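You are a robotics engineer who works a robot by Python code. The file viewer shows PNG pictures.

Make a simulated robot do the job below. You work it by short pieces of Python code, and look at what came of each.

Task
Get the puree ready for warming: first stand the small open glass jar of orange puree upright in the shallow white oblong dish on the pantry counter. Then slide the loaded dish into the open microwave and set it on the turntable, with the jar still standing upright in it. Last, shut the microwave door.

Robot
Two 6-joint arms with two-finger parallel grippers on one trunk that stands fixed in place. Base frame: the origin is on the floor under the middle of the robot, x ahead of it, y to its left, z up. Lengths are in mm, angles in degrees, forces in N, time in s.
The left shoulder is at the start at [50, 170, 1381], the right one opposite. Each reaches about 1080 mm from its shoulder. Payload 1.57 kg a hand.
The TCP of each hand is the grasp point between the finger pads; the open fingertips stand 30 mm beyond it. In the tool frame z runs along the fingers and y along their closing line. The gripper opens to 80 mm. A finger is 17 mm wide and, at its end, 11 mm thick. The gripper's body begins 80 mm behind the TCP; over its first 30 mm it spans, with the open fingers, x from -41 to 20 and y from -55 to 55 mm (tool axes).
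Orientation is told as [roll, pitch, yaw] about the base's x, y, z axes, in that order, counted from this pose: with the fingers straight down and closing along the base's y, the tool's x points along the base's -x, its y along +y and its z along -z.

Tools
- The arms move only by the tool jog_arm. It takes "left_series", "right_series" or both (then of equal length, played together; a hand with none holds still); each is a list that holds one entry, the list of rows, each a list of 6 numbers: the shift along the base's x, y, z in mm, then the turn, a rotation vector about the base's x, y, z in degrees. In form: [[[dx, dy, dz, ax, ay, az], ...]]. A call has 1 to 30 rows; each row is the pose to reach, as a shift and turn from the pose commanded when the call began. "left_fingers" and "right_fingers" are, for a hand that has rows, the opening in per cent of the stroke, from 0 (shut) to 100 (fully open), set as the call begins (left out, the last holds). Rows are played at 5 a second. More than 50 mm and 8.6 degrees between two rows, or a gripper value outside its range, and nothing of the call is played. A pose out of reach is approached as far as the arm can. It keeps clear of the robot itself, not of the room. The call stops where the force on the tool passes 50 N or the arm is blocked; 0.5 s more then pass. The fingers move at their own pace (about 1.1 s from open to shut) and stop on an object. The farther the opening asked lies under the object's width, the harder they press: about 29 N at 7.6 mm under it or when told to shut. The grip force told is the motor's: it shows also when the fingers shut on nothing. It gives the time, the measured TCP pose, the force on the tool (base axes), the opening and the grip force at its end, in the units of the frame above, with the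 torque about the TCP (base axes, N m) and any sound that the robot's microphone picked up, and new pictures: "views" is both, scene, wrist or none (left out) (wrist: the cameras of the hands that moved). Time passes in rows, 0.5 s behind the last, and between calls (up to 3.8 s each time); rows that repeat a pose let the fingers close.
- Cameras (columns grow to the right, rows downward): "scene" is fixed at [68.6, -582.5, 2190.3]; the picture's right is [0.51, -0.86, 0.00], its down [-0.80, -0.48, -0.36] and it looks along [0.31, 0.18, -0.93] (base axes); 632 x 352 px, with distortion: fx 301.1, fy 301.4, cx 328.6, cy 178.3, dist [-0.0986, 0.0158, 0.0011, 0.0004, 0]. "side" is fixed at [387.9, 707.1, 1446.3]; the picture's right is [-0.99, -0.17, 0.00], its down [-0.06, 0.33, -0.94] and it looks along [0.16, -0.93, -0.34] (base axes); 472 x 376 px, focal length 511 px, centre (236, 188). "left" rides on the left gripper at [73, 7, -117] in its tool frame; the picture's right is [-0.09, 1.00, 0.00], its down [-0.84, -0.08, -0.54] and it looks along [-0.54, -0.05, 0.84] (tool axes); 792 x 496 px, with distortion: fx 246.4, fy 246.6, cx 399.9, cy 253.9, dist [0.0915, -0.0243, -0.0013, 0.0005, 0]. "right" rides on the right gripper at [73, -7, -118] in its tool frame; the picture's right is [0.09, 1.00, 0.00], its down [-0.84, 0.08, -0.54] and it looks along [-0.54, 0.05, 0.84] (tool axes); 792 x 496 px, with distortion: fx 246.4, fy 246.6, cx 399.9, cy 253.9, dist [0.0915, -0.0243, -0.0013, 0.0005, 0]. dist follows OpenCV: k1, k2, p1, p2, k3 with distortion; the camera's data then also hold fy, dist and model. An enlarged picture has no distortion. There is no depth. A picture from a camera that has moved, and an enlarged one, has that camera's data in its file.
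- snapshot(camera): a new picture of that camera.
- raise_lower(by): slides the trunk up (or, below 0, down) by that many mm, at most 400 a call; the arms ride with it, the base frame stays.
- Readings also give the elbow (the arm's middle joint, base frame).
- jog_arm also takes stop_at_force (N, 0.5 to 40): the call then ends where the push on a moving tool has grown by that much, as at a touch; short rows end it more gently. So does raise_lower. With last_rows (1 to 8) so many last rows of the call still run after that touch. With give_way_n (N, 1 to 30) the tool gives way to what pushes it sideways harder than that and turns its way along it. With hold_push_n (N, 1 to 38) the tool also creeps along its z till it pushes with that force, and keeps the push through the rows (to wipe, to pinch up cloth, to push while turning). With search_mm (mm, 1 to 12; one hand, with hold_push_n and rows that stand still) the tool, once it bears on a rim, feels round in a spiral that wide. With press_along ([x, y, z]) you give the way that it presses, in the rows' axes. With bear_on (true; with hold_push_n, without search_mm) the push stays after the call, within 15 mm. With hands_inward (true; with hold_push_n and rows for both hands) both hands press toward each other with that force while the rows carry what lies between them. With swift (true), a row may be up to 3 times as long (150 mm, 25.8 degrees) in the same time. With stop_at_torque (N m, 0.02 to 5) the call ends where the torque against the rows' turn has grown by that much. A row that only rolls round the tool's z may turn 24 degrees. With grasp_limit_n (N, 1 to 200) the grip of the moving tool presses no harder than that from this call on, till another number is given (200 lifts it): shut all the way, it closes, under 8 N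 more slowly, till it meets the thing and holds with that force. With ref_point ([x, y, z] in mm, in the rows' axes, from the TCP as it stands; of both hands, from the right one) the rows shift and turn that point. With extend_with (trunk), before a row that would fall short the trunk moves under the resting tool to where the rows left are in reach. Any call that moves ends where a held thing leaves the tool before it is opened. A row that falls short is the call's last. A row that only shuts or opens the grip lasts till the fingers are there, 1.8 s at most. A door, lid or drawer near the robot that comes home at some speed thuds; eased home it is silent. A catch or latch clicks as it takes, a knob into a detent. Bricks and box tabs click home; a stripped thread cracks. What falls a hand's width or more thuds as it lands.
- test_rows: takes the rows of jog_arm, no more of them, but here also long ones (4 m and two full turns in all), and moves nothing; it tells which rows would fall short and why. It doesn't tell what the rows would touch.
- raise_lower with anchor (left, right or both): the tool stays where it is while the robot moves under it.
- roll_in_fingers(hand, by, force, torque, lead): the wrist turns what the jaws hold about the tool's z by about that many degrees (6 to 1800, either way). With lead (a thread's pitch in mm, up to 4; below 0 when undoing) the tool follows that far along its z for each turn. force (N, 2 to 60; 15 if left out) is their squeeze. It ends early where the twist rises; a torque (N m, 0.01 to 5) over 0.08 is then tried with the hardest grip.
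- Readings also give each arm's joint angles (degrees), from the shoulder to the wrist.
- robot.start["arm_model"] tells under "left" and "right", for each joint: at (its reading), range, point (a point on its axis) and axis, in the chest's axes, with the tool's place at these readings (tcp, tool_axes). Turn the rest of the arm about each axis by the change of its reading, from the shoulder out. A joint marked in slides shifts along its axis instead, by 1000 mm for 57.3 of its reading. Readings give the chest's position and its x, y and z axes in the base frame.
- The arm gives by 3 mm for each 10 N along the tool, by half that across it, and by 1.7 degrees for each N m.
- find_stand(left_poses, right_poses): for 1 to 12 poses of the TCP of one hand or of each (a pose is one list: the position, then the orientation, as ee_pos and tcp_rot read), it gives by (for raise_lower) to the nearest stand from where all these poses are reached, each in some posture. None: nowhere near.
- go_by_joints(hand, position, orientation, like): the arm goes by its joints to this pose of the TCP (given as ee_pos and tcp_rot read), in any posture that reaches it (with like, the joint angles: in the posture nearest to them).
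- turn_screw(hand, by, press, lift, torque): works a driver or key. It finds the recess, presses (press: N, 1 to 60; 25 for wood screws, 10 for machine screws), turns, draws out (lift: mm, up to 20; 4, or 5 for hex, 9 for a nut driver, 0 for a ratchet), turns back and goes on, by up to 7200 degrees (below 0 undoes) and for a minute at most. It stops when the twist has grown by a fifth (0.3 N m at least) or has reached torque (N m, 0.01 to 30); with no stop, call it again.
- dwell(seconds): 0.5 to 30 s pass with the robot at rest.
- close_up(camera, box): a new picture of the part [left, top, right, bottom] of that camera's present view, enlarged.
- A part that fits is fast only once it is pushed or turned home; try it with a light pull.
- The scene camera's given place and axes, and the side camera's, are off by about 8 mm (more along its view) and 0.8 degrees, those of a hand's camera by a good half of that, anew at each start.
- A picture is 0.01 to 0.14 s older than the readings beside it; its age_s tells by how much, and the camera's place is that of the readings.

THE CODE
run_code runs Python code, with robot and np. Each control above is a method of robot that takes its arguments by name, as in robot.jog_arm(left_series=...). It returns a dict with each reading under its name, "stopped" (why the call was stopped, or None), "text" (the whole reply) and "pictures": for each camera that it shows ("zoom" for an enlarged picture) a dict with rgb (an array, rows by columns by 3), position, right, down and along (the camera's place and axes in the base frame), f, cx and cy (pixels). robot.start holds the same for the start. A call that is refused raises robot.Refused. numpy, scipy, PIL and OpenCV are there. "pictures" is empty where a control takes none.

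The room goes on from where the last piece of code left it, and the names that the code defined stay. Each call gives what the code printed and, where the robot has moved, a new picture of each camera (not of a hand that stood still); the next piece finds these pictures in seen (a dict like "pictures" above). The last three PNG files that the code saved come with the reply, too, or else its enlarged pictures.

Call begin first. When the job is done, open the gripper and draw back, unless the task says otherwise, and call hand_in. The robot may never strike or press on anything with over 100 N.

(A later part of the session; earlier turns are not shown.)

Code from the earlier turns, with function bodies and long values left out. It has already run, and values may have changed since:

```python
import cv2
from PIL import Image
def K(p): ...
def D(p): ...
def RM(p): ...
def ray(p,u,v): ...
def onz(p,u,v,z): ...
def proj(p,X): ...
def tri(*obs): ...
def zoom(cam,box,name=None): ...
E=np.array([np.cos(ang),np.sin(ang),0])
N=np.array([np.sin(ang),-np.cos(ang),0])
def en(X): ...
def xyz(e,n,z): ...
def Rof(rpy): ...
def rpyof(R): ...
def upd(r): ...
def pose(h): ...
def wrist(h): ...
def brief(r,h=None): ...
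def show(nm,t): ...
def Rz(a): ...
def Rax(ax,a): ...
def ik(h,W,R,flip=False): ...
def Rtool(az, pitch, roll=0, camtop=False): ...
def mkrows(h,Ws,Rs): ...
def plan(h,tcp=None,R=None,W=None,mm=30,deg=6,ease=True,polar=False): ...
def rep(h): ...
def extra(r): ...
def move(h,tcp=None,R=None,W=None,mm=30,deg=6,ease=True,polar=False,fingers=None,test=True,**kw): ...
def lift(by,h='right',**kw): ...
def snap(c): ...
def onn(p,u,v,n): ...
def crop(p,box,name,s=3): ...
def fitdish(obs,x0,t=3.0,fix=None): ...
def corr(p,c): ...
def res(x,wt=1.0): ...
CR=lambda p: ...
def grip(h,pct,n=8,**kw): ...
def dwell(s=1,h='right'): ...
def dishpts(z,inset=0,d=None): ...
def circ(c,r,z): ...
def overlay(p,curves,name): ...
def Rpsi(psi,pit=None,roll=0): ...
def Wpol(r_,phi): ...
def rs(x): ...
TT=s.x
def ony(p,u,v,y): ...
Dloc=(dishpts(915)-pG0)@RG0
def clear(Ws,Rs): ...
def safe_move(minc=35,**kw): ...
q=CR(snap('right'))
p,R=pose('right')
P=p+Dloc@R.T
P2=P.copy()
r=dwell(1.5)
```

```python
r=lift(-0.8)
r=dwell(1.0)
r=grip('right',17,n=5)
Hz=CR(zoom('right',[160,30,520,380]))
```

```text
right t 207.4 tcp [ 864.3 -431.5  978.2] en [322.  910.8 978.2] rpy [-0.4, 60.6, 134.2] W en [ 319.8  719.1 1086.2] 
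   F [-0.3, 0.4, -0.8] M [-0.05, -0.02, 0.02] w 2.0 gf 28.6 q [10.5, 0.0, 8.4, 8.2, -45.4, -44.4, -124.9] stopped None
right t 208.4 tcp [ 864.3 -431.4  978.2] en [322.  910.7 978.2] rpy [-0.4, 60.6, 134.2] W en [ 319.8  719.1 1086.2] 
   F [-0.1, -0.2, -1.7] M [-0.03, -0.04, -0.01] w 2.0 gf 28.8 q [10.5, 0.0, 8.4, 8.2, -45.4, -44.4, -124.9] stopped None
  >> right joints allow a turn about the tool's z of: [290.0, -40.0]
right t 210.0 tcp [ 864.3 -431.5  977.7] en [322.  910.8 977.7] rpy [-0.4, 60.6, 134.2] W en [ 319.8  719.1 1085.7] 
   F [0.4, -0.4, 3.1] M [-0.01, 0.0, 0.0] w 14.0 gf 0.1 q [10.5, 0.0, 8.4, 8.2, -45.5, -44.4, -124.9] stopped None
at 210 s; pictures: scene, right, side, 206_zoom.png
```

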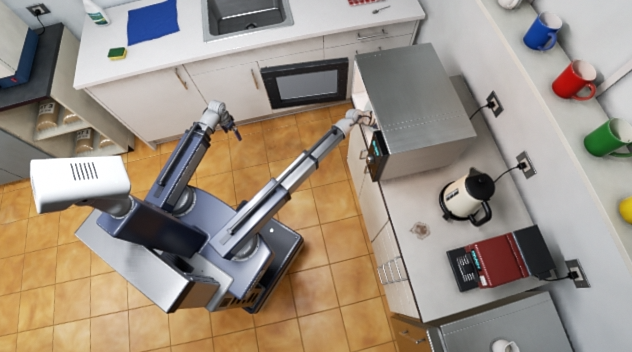

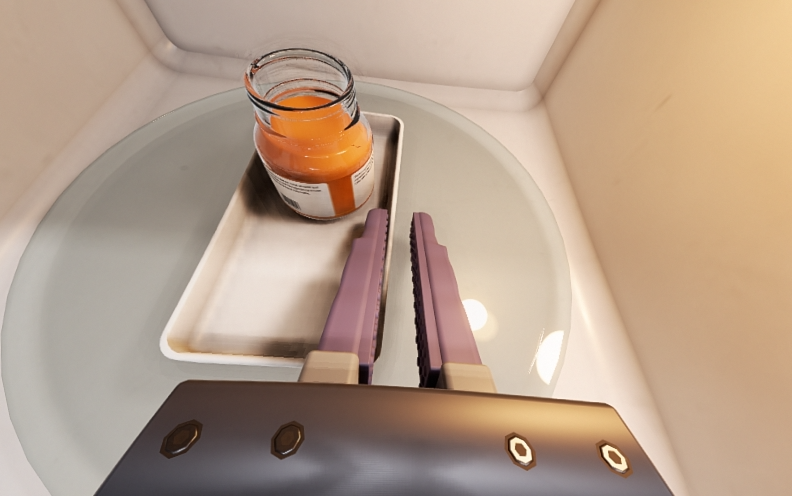

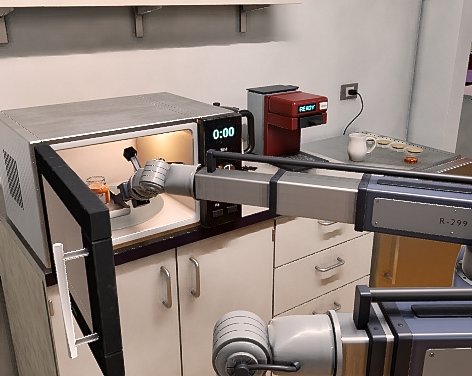

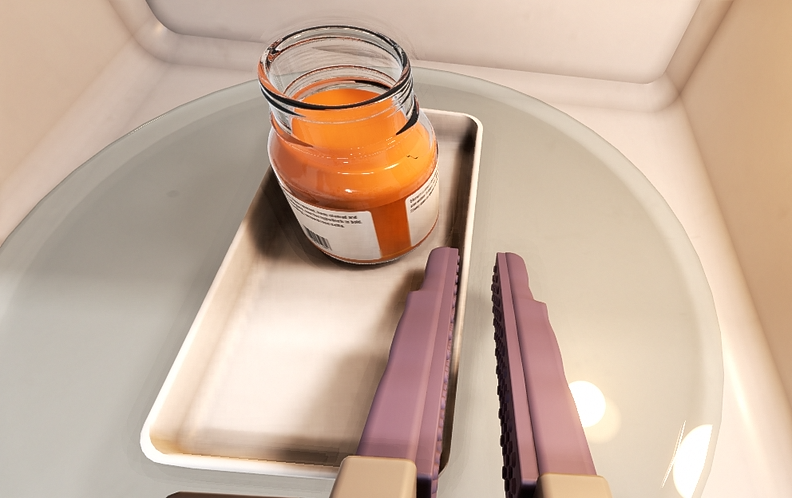

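```python
r=lift(7)
W=wrist('right')
r=move('right',W=W+3*E-6*N,R=Rpsi(0.5),mm=6,deg=2,stop_at_force=4)
W=wrist('right')
r=move('right',W=W-22*N,R=Rpsi(0.5,pit=24),mm=8,deg=1.5,stop_at_force=4)
Sz4=zoom('side',[70,110,230,238])
```

```text
right t 210.6 tcp [ 863.5 -432.8  984.2] en [320.5 911.2 984.2] rpy [-0.4, 60.4, 134.2] W en [ 318.3  719.9 1092.9] 
   F [0.2, 0.5, 0.2] M [0.0, -0.02, -0.01] w 14.1 gf 0.1 q [10.5, 0.0, 8.4, 8.2, -45.3, -44.4, -125.0] stopped None
  >> right joints allow a turn about the tool's z of: [290.0, -40.0]
right t 211.6 tcp [ 859.9 -426.   983.2] en [322.6 903.8 983.2] rpy [-0.5, 60.2, 134.0] W en [ 320.7  712.9 1092.5] 
   F [0.6, 0.2, 0.0] M [0.03, -0.02, 0.01] w 14.1 gf 0.1 q [10.1, 0.0, 8.3, 8.1, -45.2, -44.9, -124.8] stopped None
  >> right joints allow a turn about the tool's z of: [290.0, -50.0]
right t 213.8 tcp [ 853.2 -416.7 1002. ] en [ 324.3  892.4 1002. ] rpy [0.2, 66.0, 134.6] W en [ 322.9  691.5 1091.5] 
   F [0.7, 0.5, 0.5] M [-0.02, -0.02, 0.01] w 14.1 gf 0.1 q [8.9, 0.0, 7.8, 7.7, -53.2, -42.9, -118.8] stopped None
at 214 s; pictures: scene, right, left, side, 213_zoom.png
```

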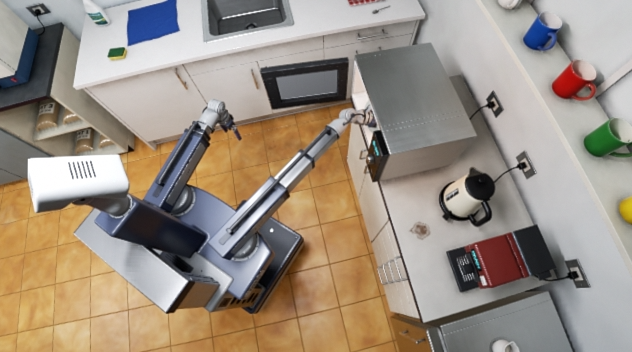

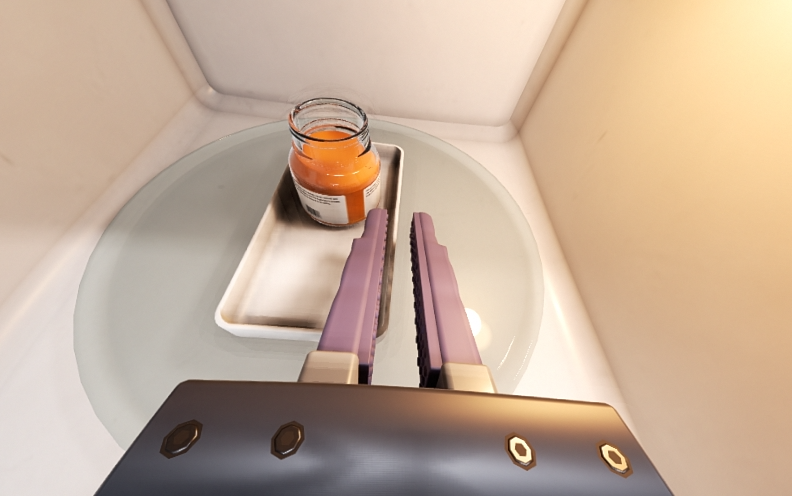

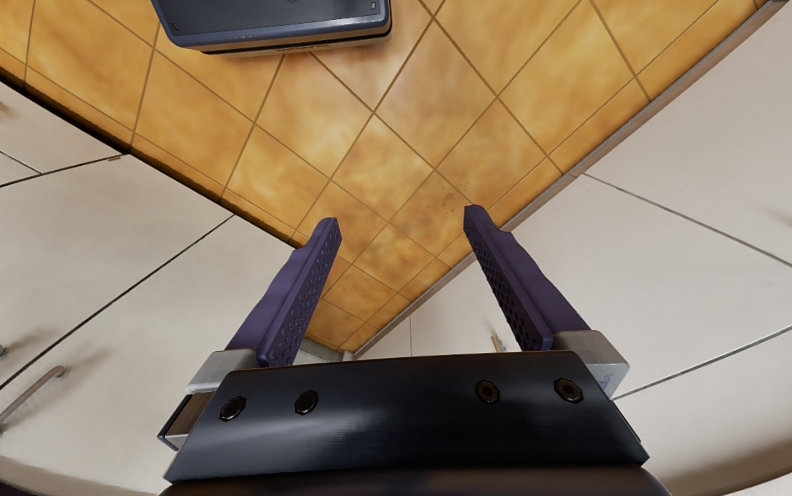

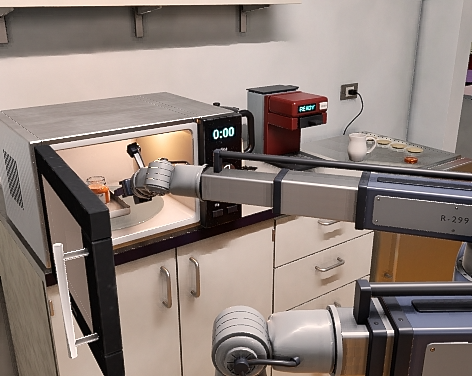

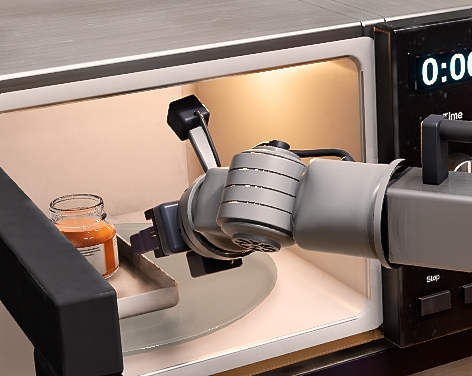

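```python
r=move('right',W=xyz(318,570,0),R=Rpsi(0.5,pit=24),mm=10,stop_at_force=4)
assert r['stopped'] is None
r=move('right',W=xyz(330,480,0),R=Rpsi(0.5,pit=10),fingers=100)
Fz=CR(zoom('right',[250,50,530,225]))
Sz5=zoom('side',[70,140,200,243])
```

```text
>> right joints allow a turn about the tool's z of: [280.0, -50.0]
right t 220.2 tcp [ 763.6 -332.7 1003.4] en [ 318.2  769.8 1003.4] rpy [0.2, 66.0, 134.7] W en [ 316.5  568.8 1092.9] 
   F [-1.4, 0.1, 0.2] M [-0.01, 0.01, 0.03] w 14.1 gf 0.2 q [2.0, 0.0, 5.1, 4.9, -57.0, -48.6, -113.4] stopped None
  >> right joints allow a turn about the tool's z of: [270.0, -70.0]
right t 222.3 tcp [ 723.8 -269.7 1053.9] en [ 333.3  696.8 1053.9] rpy [0.2, 80.0, 134.7] W en [ 331.4  480.2 1092.1] 
   F [0.1, -0.2, 1.2] M [0.03, 0.0, 0.0] w 79.7 gf 0.0 q [-5.9, 0.0, 3.6, 3.5, -77.2, -52.1, -98.0] stopped None
at 222 s; pictures: scene, right, side, 219_zoom.png, 220_zoom.png
```

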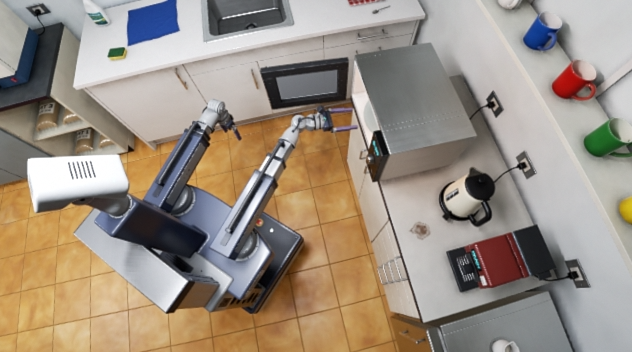

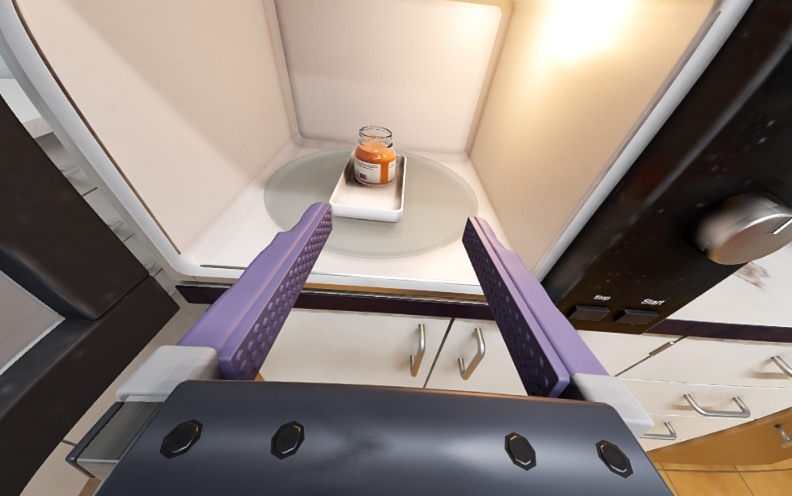

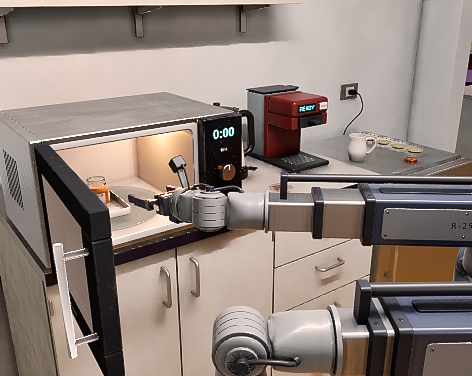

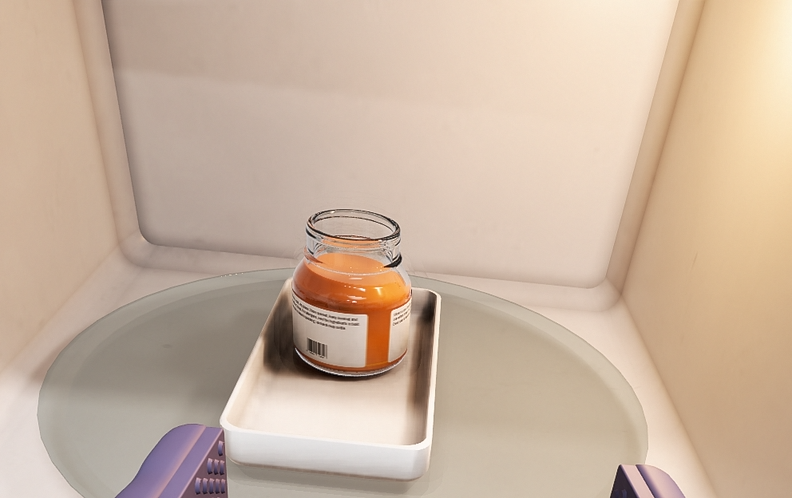

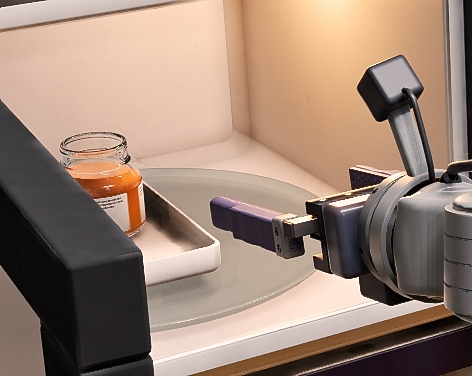

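```python
r=move('right',W=xyz(300,380,0),R=Rpsi(-20,pit=25))
r=lift(1400-wrist('right')[2])
r=move('right',W=Wpol(420,-5),R=Rpsi(-40,pit=40),polar=True)
r=move('left',W=xyz(680,250,0),R=Rtool(-100,90),fingers=100)
Ka=snap('left')
r=move('left',W=xyz(680,470,0),R=Rtool(-135,90))
Kb=snap('left')
Image.fromarray(Ka['rgb']).save('Ka.png')
```

```text
>> right joints allow a turn about the tool's z of: [260.0, -70.0]
right t 224.8 tcp [ 561.3 -250.   999.4] en [230.1 569.7 999.4] rpy [0.0, 64.9, 113.9] W en [ 298.6  382.7 1092.7] 
   F [0.6, 1.0, 0.2] M [0.02, 0.01, 0.01] w 79.7 gf 0.1 q [-13.4, 0.0, 1.3, 1.1, -64.5, -80.3, -94.5] stopped None
right t 228.7 tcp [ 561.9 -248.8 1307.5] en [ 231.4  569.3 1307.5] rpy [0.0, 64.8, 114.0] W en [ 299.4  382.2 1401.2] 
   F [0.2, -0.1, -0.4] M [0.01, 0.0, -0.01] w 79.7 gf 0.1 q [-13.4, 0.0, 1.3, 1.1, -64.4, -80.3, -94.6] stopped None
  >> right joints allow a turn about the tool's z of: [300.0, -40.0]
right t 234.6 tcp [ 324.2 -664.5 1259.5] en [-228.4  703.2 1259.5] rpy [-0.2, 50.1, 93.9] W en [-120.3  573.6 1400.6] 
   F [0.7, 0.5, -0.9] M [0.01, 0.04, 0.0] w 79.7 gf 0.0 q [51.1, 0.0, 0.6, 0.5, -34.3, -51.0, -132.7] stopped None
  >> left joints allow a turn about the tool's z of: [60.0, -280.0]
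left t 240.8 tcp [ 662.8  291.1 1180.2] en [ 679.   251.  1180.2] rpy [0.0, 0.0, -100.1] W en [ 679.   251.  1400.2] 
   F [0.2, 0.6, -1.1] M [0.02, -0.01, -0.01] w 80.1 gf 0.0 q [11.2, 0.0, 6.2, 6.7, 0.0, -90.1, -111.3] stopped None
  >> left joints allow a turn about the tool's z of: [40.0, -300.0]
left t 243.6 tcp [ 813.9  132.6 1180.1] en [ 677.6  470.  1180.1] rpy [0.0, -0.3, -134.9] W en [ 678.7  470.  1400.1] 
   F [-0.1, -0.1, -0.4] M [0.0, 0.03, -0.03] w 80.1 gf 0.2 q [-2.6, 0.0, 10.3, 10.7, 0.1, -90.2, -132.2] stopped None
at 244 s; pictures: scene, right, left, side, Ka.png
```

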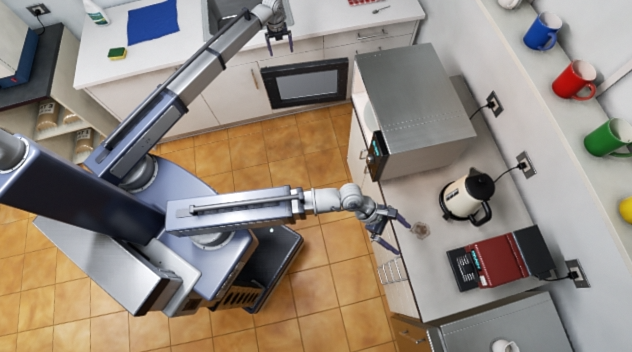

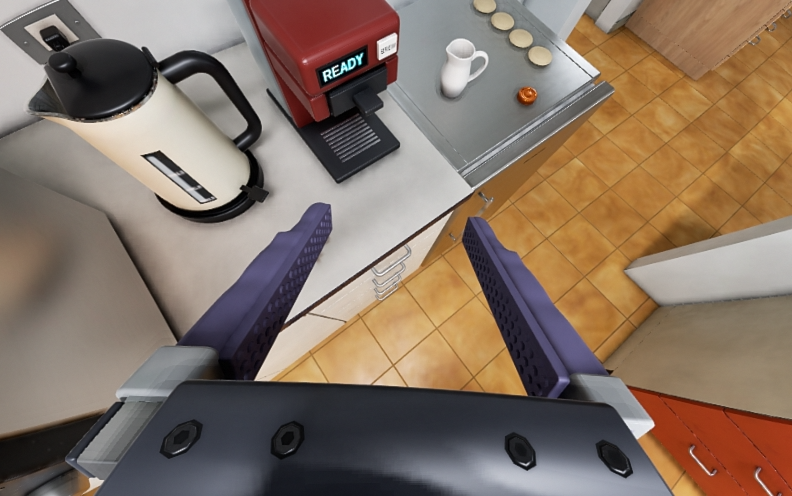

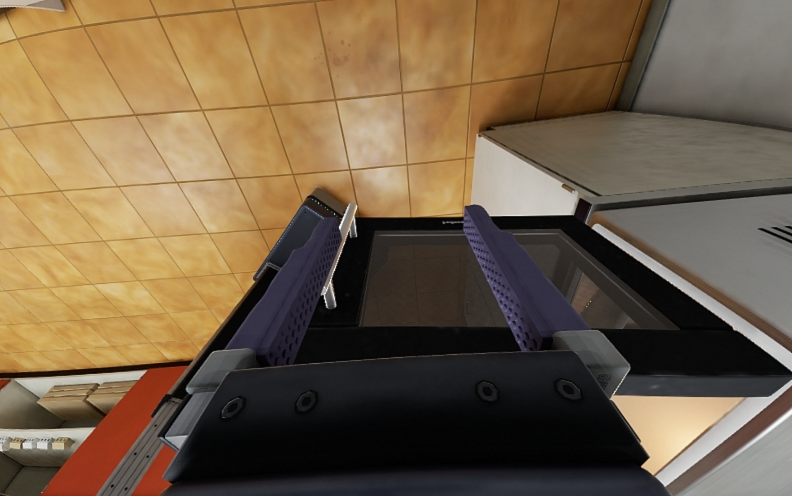

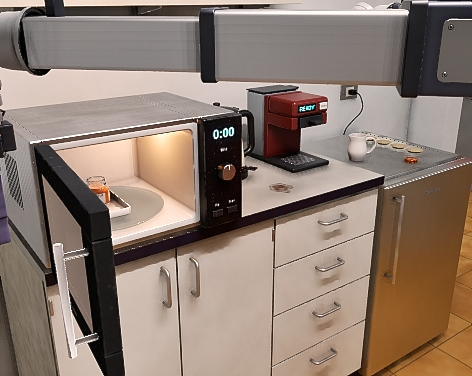

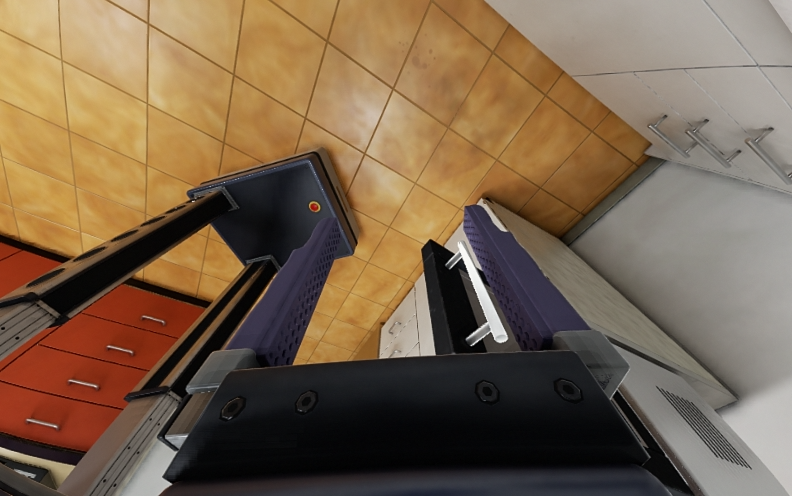

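```python
show('handle bottom',tri((Ka,461,243),(Kb,353,203)))
print('hinge end outer',en(onz(Kb,791,374,1187)),'inner',en(onz(Kb,772,397,1187)))
print('bottom outer edge',[en(onz(Kb,u,v,912)) for u,v in[(360,218),(450,217),(573,216)]],[en(onz(Ka,u,v,912)) for u,v in[(431,238),(422,251)]])
r=move('left',W=xyz(700,520,0),R=Rtool(-135,65))
Kc=snap('left')
```

```text
handle bottom [724.7 146.8 959.3] en [623.3 397.8 959.3] res [2.3 2.3]
hinge end outer [ 560.7  735.6 1187. ] inner [ 531.1  741.6 1187. ]
bottom outer edge [array([580.8, 394. , 912. ]), array([571.2, 546.3, 912. ]), array([555.9, 744.4, 912. ])] [array([585. , 371.5, 912. ]), array([553.9, 372.8, 912. ])]
  >> left joints allow a turn about the tool's z of: [40.0, -300.0]
left t 245.5 tcp [ 800.1   47.5 1199.5] en [ 608.5  521.6 1199.5] rpy [0.0, -24.7, -134.9] W en [ 700.5  519.9 1399.4] 
   F [0.2, 0.3, 0.3] M [-0.04, 0.05, 0.01] w 80.1 gf 0.0 q [-4.0, 0.0, 11.7, 12.2, 19.1, -106.0, -128.3] stopped None
at 246 s; pictures: scene, left, side
```

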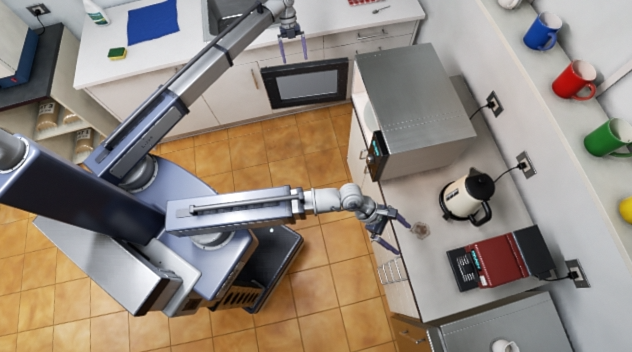

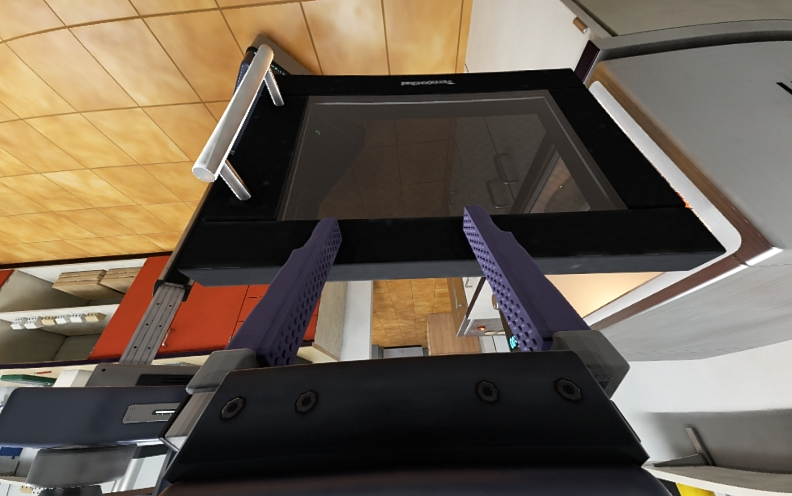

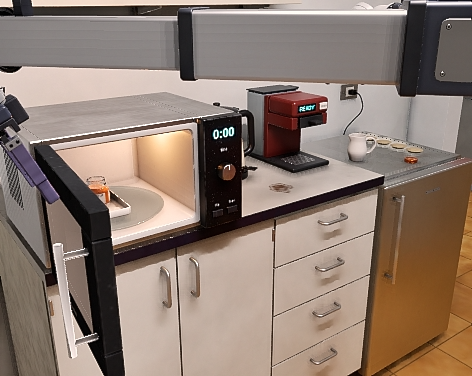

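```python
show('hinge end outer top',tri((Kb,791,374),(Kc,726,252)))
show('hinge end inner top',tri((Kb,772,397),(Kc,688,270)))
show('hinge end outer bottom',tri((Kb,573,216),(Kc,571,69)))
for nm,uv in dict(free_outer=(179,268),free_inner=(196,285),mid_outer=(420,262),hinge_outer=(726,252),hinge_inner=(688,270)).items(): print(nm,en(onz(Kc,*uv,1187)))
show('handle top',tri((Ka,501,339),(Kc,204,173)))
r=move('left',W=xyz(650,480,0),R=Rtool(-131,90),fingers=0,grasp_limit_n=200)
r=lift(1172-pose('left')[0][2],'left')
```

```text
hinge end outer top [ 914.1 -136.7 1188.6] en [ 562.6  733.4 1188.6] res [0.6 0.6]
hinge end inner top [ 894.1 -122.7 1199.4] en [ 557.9  709.4 1199.4] res [1. 1.]
hinge end outer bottom [ 915.8 -140.   922.8] en [561.5 736.9 922.8] res [0. 0.]
free_outer [ 583.4  372.8 1187. ]
free_inner [ 558.3  364.9 1187. ]
mid_outer [ 570.9  533.5 1187. ]
hinge_outer [ 558.7  738.8 1187. ]
hinge_inner [ 533.9  735.9 1187. ]
handle top [ 723.3  144.3 1140.3] en [ 620.5  398.6 1140.3] res [0.1 0.1]
  >> left joints allow a turn about the tool's z of: [40.0, -290.0]
left t 247.5 tcp [ 801.8  107.8 1179.7] en [ 651.7  479.4 1179.7] rpy [0.0, 0.0, -131.3] W en [ 651.7  479.4 1399.7] 
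   F [0.7, 0.5, -0.5] M [0.02, 0.0, 0.01] w 0.3 gf 22.5 q [-4.7, 0.0, 9.9, 10.3, 0.0, -89.9, -126.5] stopped None
left t 248.3 tcp [ 801.   105.5 1173.4] en [ 649.5  480.5 1173.4] rpy [0.0, 0.0, -131.3] W en [ 649.5  480.5 1393.4] 
   F [0.4, -0.5, -0.5] M [0.03, -0.01, -0.06] w 0.3 gf 22.4 q [-4.7, 0.0, 9.9, 10.3, 0.0, -89.9, -126.5] stopped None
at 248 s; pictures: scene, right, left, side
```

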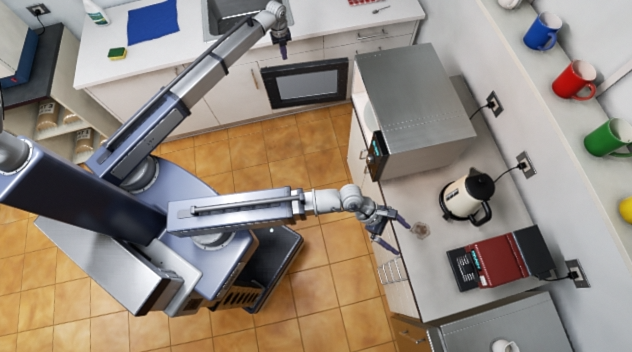

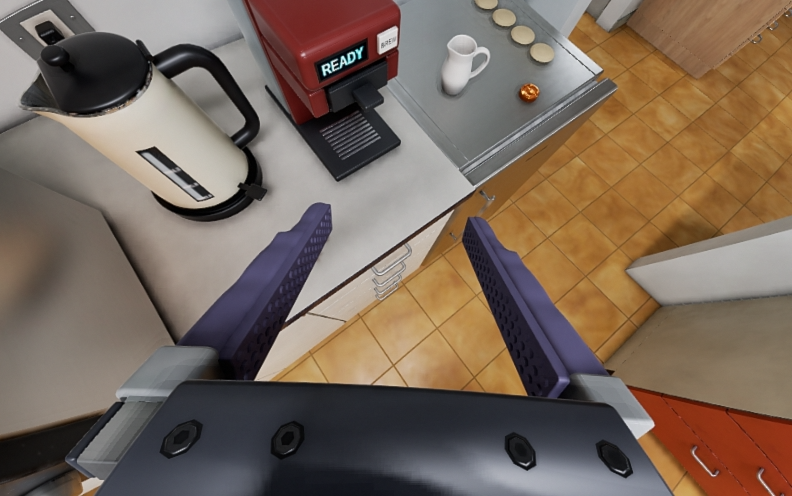

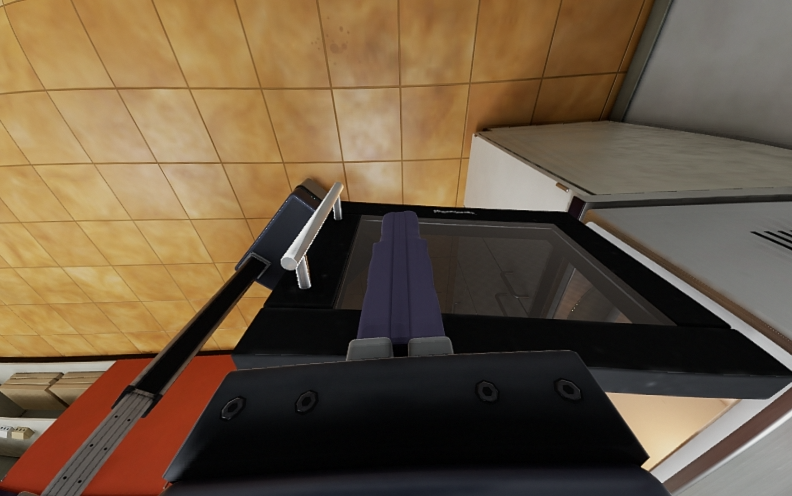

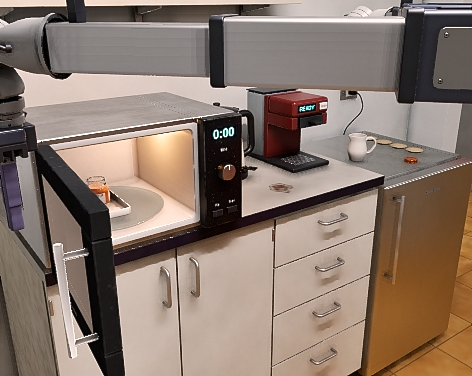

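```python
H=np.array([553.,744.]); RHO=280.
def doorpose(th,off=12.):
    t=np.radians(th); q=H+RHO*np.array([-np.cos(t),-np.sin(t)])+off*np.array([np.sin(t),-np.cos(t)])
    return xyz(q[0],q[1],0),Rtool(-46-th,90)
def arc(th0,th1,n,f=10):
    P=[doorpose(t) for t in np.linspace(th0,th1,n+1)[1:]]
    rows=mkrows('left',[a for a,b in P],[b for a,b in P])
    t=robot.test_rows(left_series=[rows])['text']; assert 'would fall short' not in t,t
    r=upd(robot.jog_arm(left_series=[rows],stop_at_force=f)); extra(r); rep('left'); return r
W,R=doorpose(98)
r=move('left',W=W,R=R,mm=15)
r=arc(98,50,24)
```

```text
>> left joints allow a turn about the tool's z of: [30.0, -310.0]
left t 249.9 tcp [ 761.1   83.5 1173.7] en [ 605.5  468.6 1173.7] rpy [0.0, 0.2, -143.6] W en [ 604.7  468.5 1393.7] 
   F [-0.1, -0.5, 0.0] M [-0.02, 0.01, 0.0] w 0.3 gf 22.5 q [-7.0, 0.0, 8.8, 9.3, -0.2, -89.9, -136.7] stopped None
  >> left joints allow a turn about the tool's z of: [100.0, -240.0]
left t 260.1 tcp [ 634.4 -109.1 1171.7] en [ 380.6  519.2 1171.7] rpy [-0.2, -0.1, -96.2] W en [ 381.3  519.5 1391.7] 
   F [0.3, 0.2, 0.4] M [0.0, -0.02, -0.02] w 0.3 gf 22.4 q [-25.3, 0.0, 6.9, 7.3, 0.2, -90.0, -70.9] stopped None
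at 260 s; pictures: scene, left, side
```

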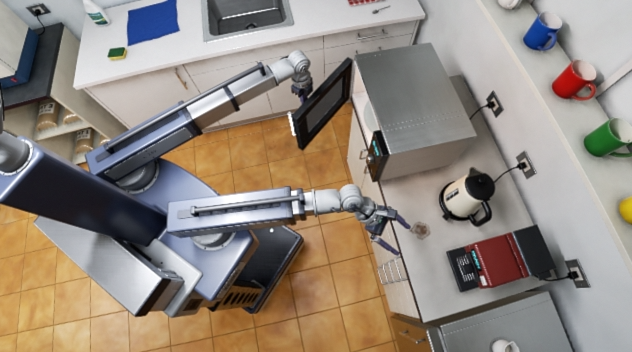

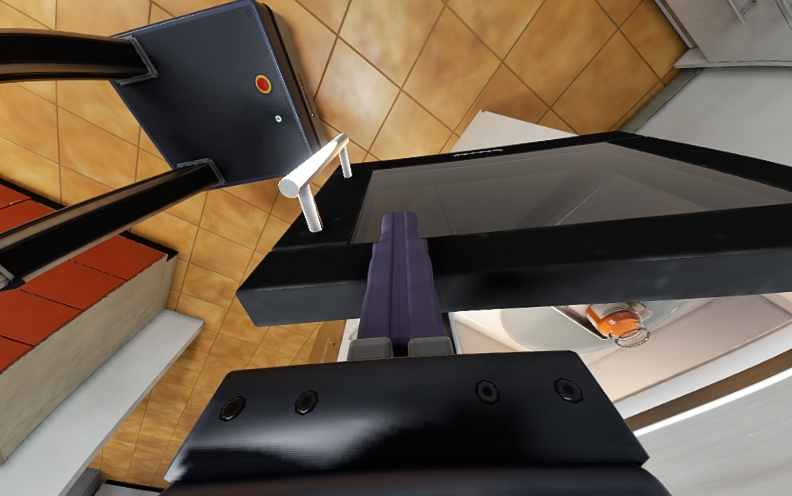

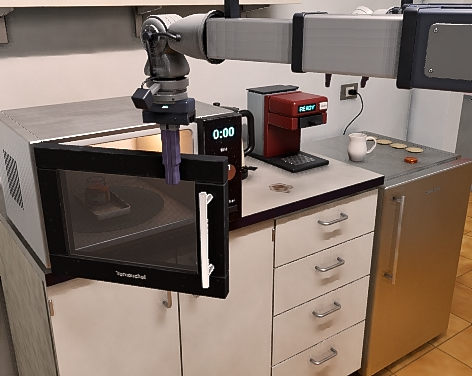

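```python
r=arc(50,6,24,f=8)
```

```text
>> left joints allow a turn about the tool's z of: [150.0, -180.0]
left t 269.4 tcp [ 689.1 -314.6 1170.6] en [ 277.2  705.  1170.6] rpy [0.2, -0.2, -52.2] W en [ 276.5  704.1 1390.6] 
   F [-0.2, -0.5, -0.8] M [0.01, 0.01, 0.01] w 0.3 gf 22.5 q [-37.2, 0.0, 11.2, 11.6, -0.1, -89.7, -15.1] stopped None
at 269 s; pictures: scene, left, side
```

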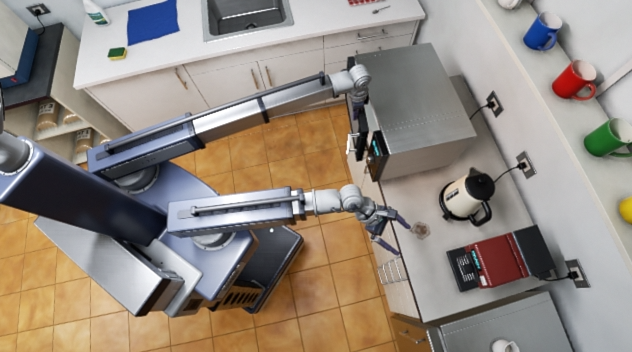

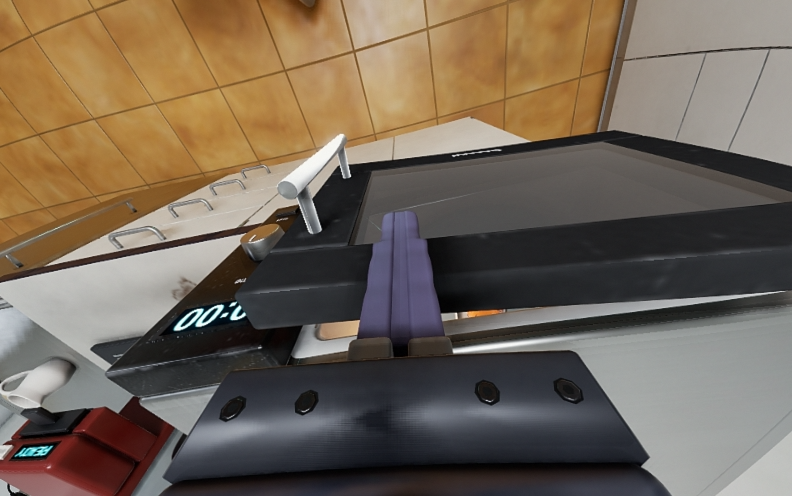

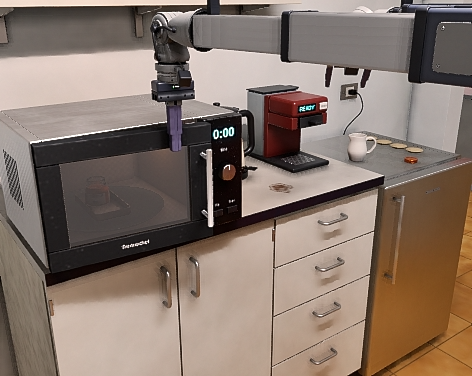

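```python
nd=np.array([np.cos(np.radians(-45)),np.sin(np.radians(-45)),0])
rows=[[float(x) for x in np.r_[nd*1.6*(i+1),0,0,7*(i+1)/28]] for i in range(28)]
r=upd(robot.jog_arm(left_series=[rows],stop_at_force=14)); extra(r); rep('left')
r=dwell(1,'left')
Zq=zoom('side',[130,100,290,228])
```

```text
!! heard click
  >> left joints allow a turn about the tool's z of: [160.0, -180.0]
  >> heard: click
  >> stopped in row 25 (left hand): the force on the tool changed by as much as was asked; the commanded pose now lies on the row's line, as far along as the tool got
left t 274.9 tcp [ 711.3 -336.5 1171.8] en [ 277.9  736.2 1171.8] rpy [0.2, 0.3, -45.8] W en [ 277.1  737.3 1391.8] 
   F [-3.0, 2.1, -1.0] M [-0.07, -0.02, 0.05] w 0.3 gf 22.7 q [-37.5, 0.0, 12.2, 12.6, -0.2, -90.3, -8.4] stopped stopped in row 25 (left hand): the force on the tool changed by as much as was asked; the commanded pose now lies on the row's line, as far along as the tool got
left t 275.9 tcp [ 711.3 -336.7 1171.8] en [ 277.8  736.3 1171.8] rpy [0.1, 0.0, -45.7] W en [ 277.4  736.3 1391.8] 
   F [-1.0, 2.2, 0.3] M [-0.01, -0.03, 0.01] w 0.3 gf 22.9 q [-37.4, 0.0, 12.2, 12.6, 0.0, -89.9, -8.3] stopped None
at 276 s; pictures: scene, left, side, 252_zoom.png
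```

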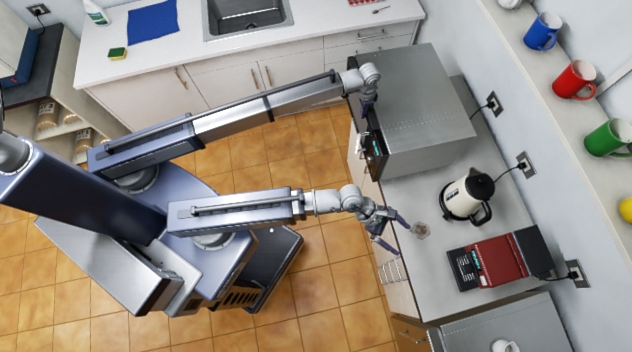

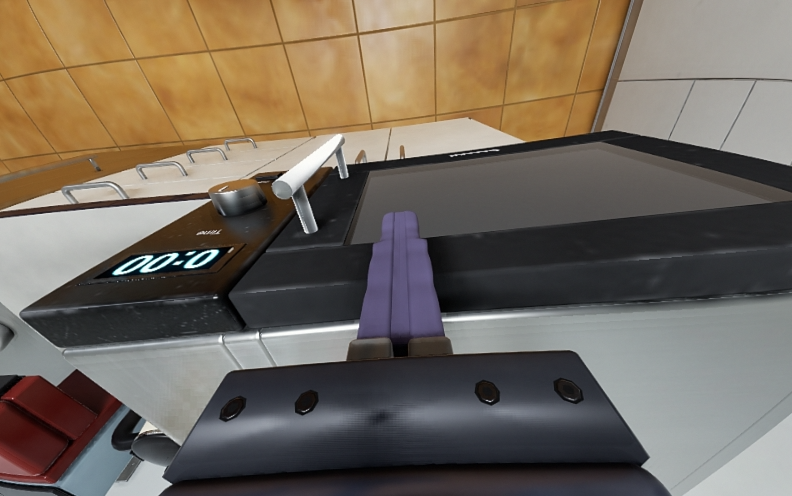

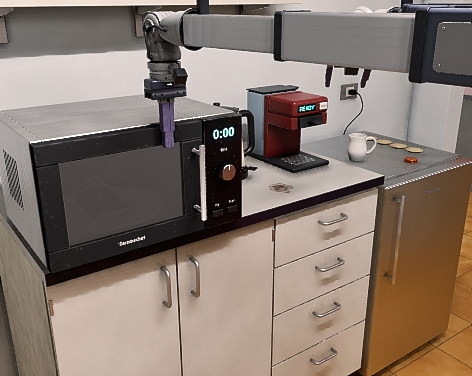

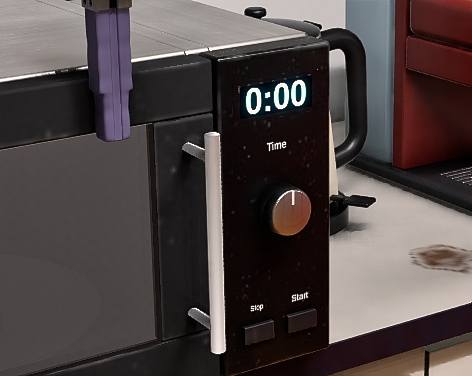

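```python
W=wrist('left')
r=move('left',W=W-60*N,mm=12)
Va=zoom('left',[150,200,450,388])
r=move('left',W=xyz(400,480,0),R=Rtool(-46,80),fingers=100)
r=dwell(3,'left')
Vb=zoom('side',[20,110,260,301])
im=Vb['rgb'].astype(float); sub=im[130:260,90:320]; lo,hi=np.percentile(sub,[1,99])
en_=np.clip((cv2.GaussianBlur(im,(0,0),0.8)-lo)/(hi-lo),0,1)*255
Image.fromarray(np.hstack([Vb['rgb'],en_.astype(np.uint8)])).save('win.png')
Image.fromarray(Va['rgb']).save('flush.png')
```

```text
>> left joints allow a turn about the tool's z of: [160.0, -180.0]
left t 277.9 tcp [ 668.7 -295.1 1171.9] en [ 276.   676.8 1171.9] rpy [0.1, -0.1, -45.9] W en [ 275.6  676.4 1391.9] 
   F [0.8, 0.2, 0.5] M [-0.01, 0.0, 0.01] w 0.3 gf 22.2 q [-36.8, 0.0, 10.5, 10.9, 0.0, -89.8, -9.1] stopped None
  >> left joints allow a turn about the tool's z of: [140.0, -190.0]
left t 281.0 tcp [ 650.5  -92.8 1175. ] en [ 403.5  518.6 1175. ] rpy [0.1, -9.9, -46.1] W en [ 403.1  480.8 1391.7] 
   F [0.2, 0.2, -0.2] M [-0.02, -0.02, 0.04] w 80.0 gf 0.1 q [-22.3, 0.0, 6.1, 6.5, 4.0, -81.0, -24.1] stopped None
left t 284.0 tcp [ 650.7  -92.8 1175. ] en [ 403.6  518.8 1175. ] rpy [0.1, -9.8, -46.1] W en [ 403.3  481.3 1391.8] 
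   F [0.1, 0.2, -0.4] M [0.04, 0.01, -0.02] w 80.0 gf 0.0 q [-22.3, 0.0, 6.1, 6.5, 4.0, -81.0, -24.1] stopped None
at 284 s; pictures: scene, left, side, win.png, flush.png
```

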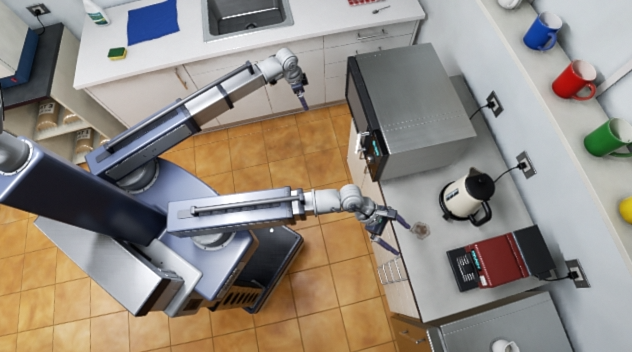

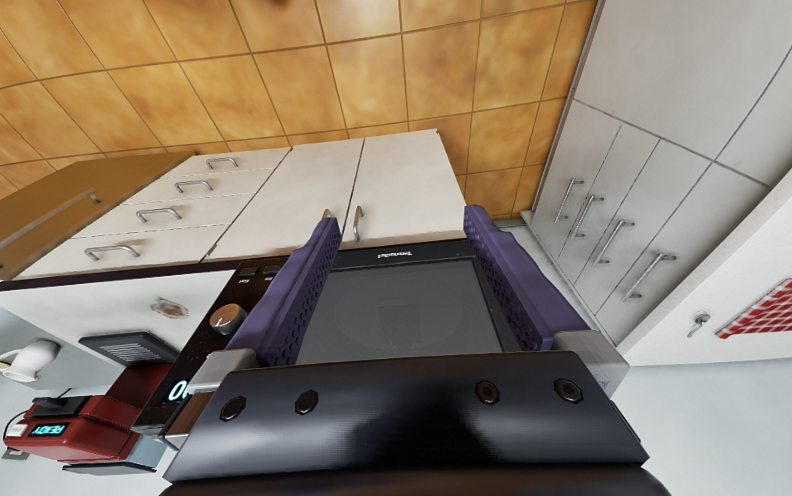

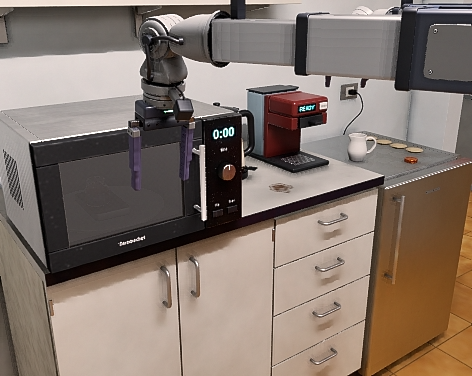

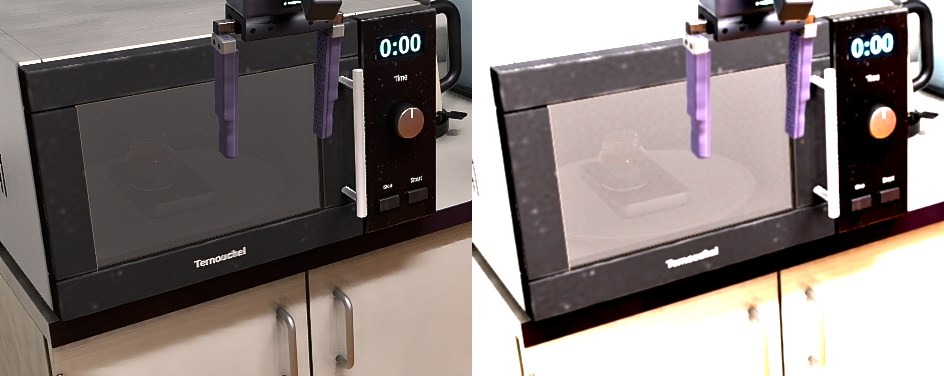

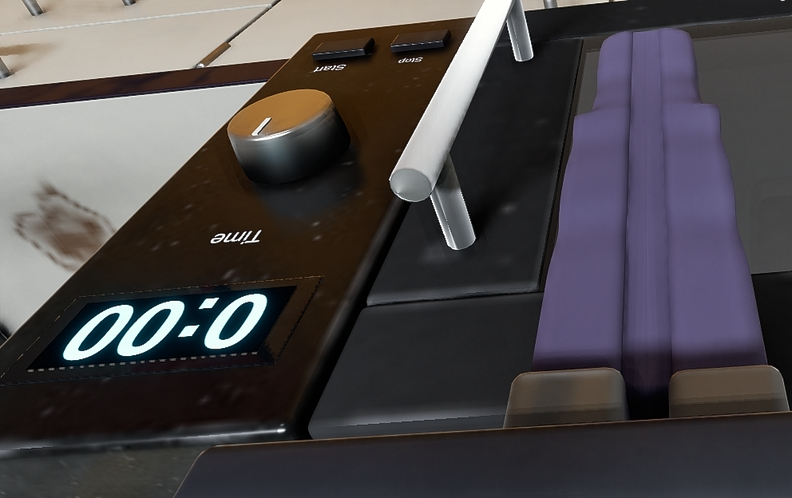

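Request:
hand_in()

```text
Handed in.
```

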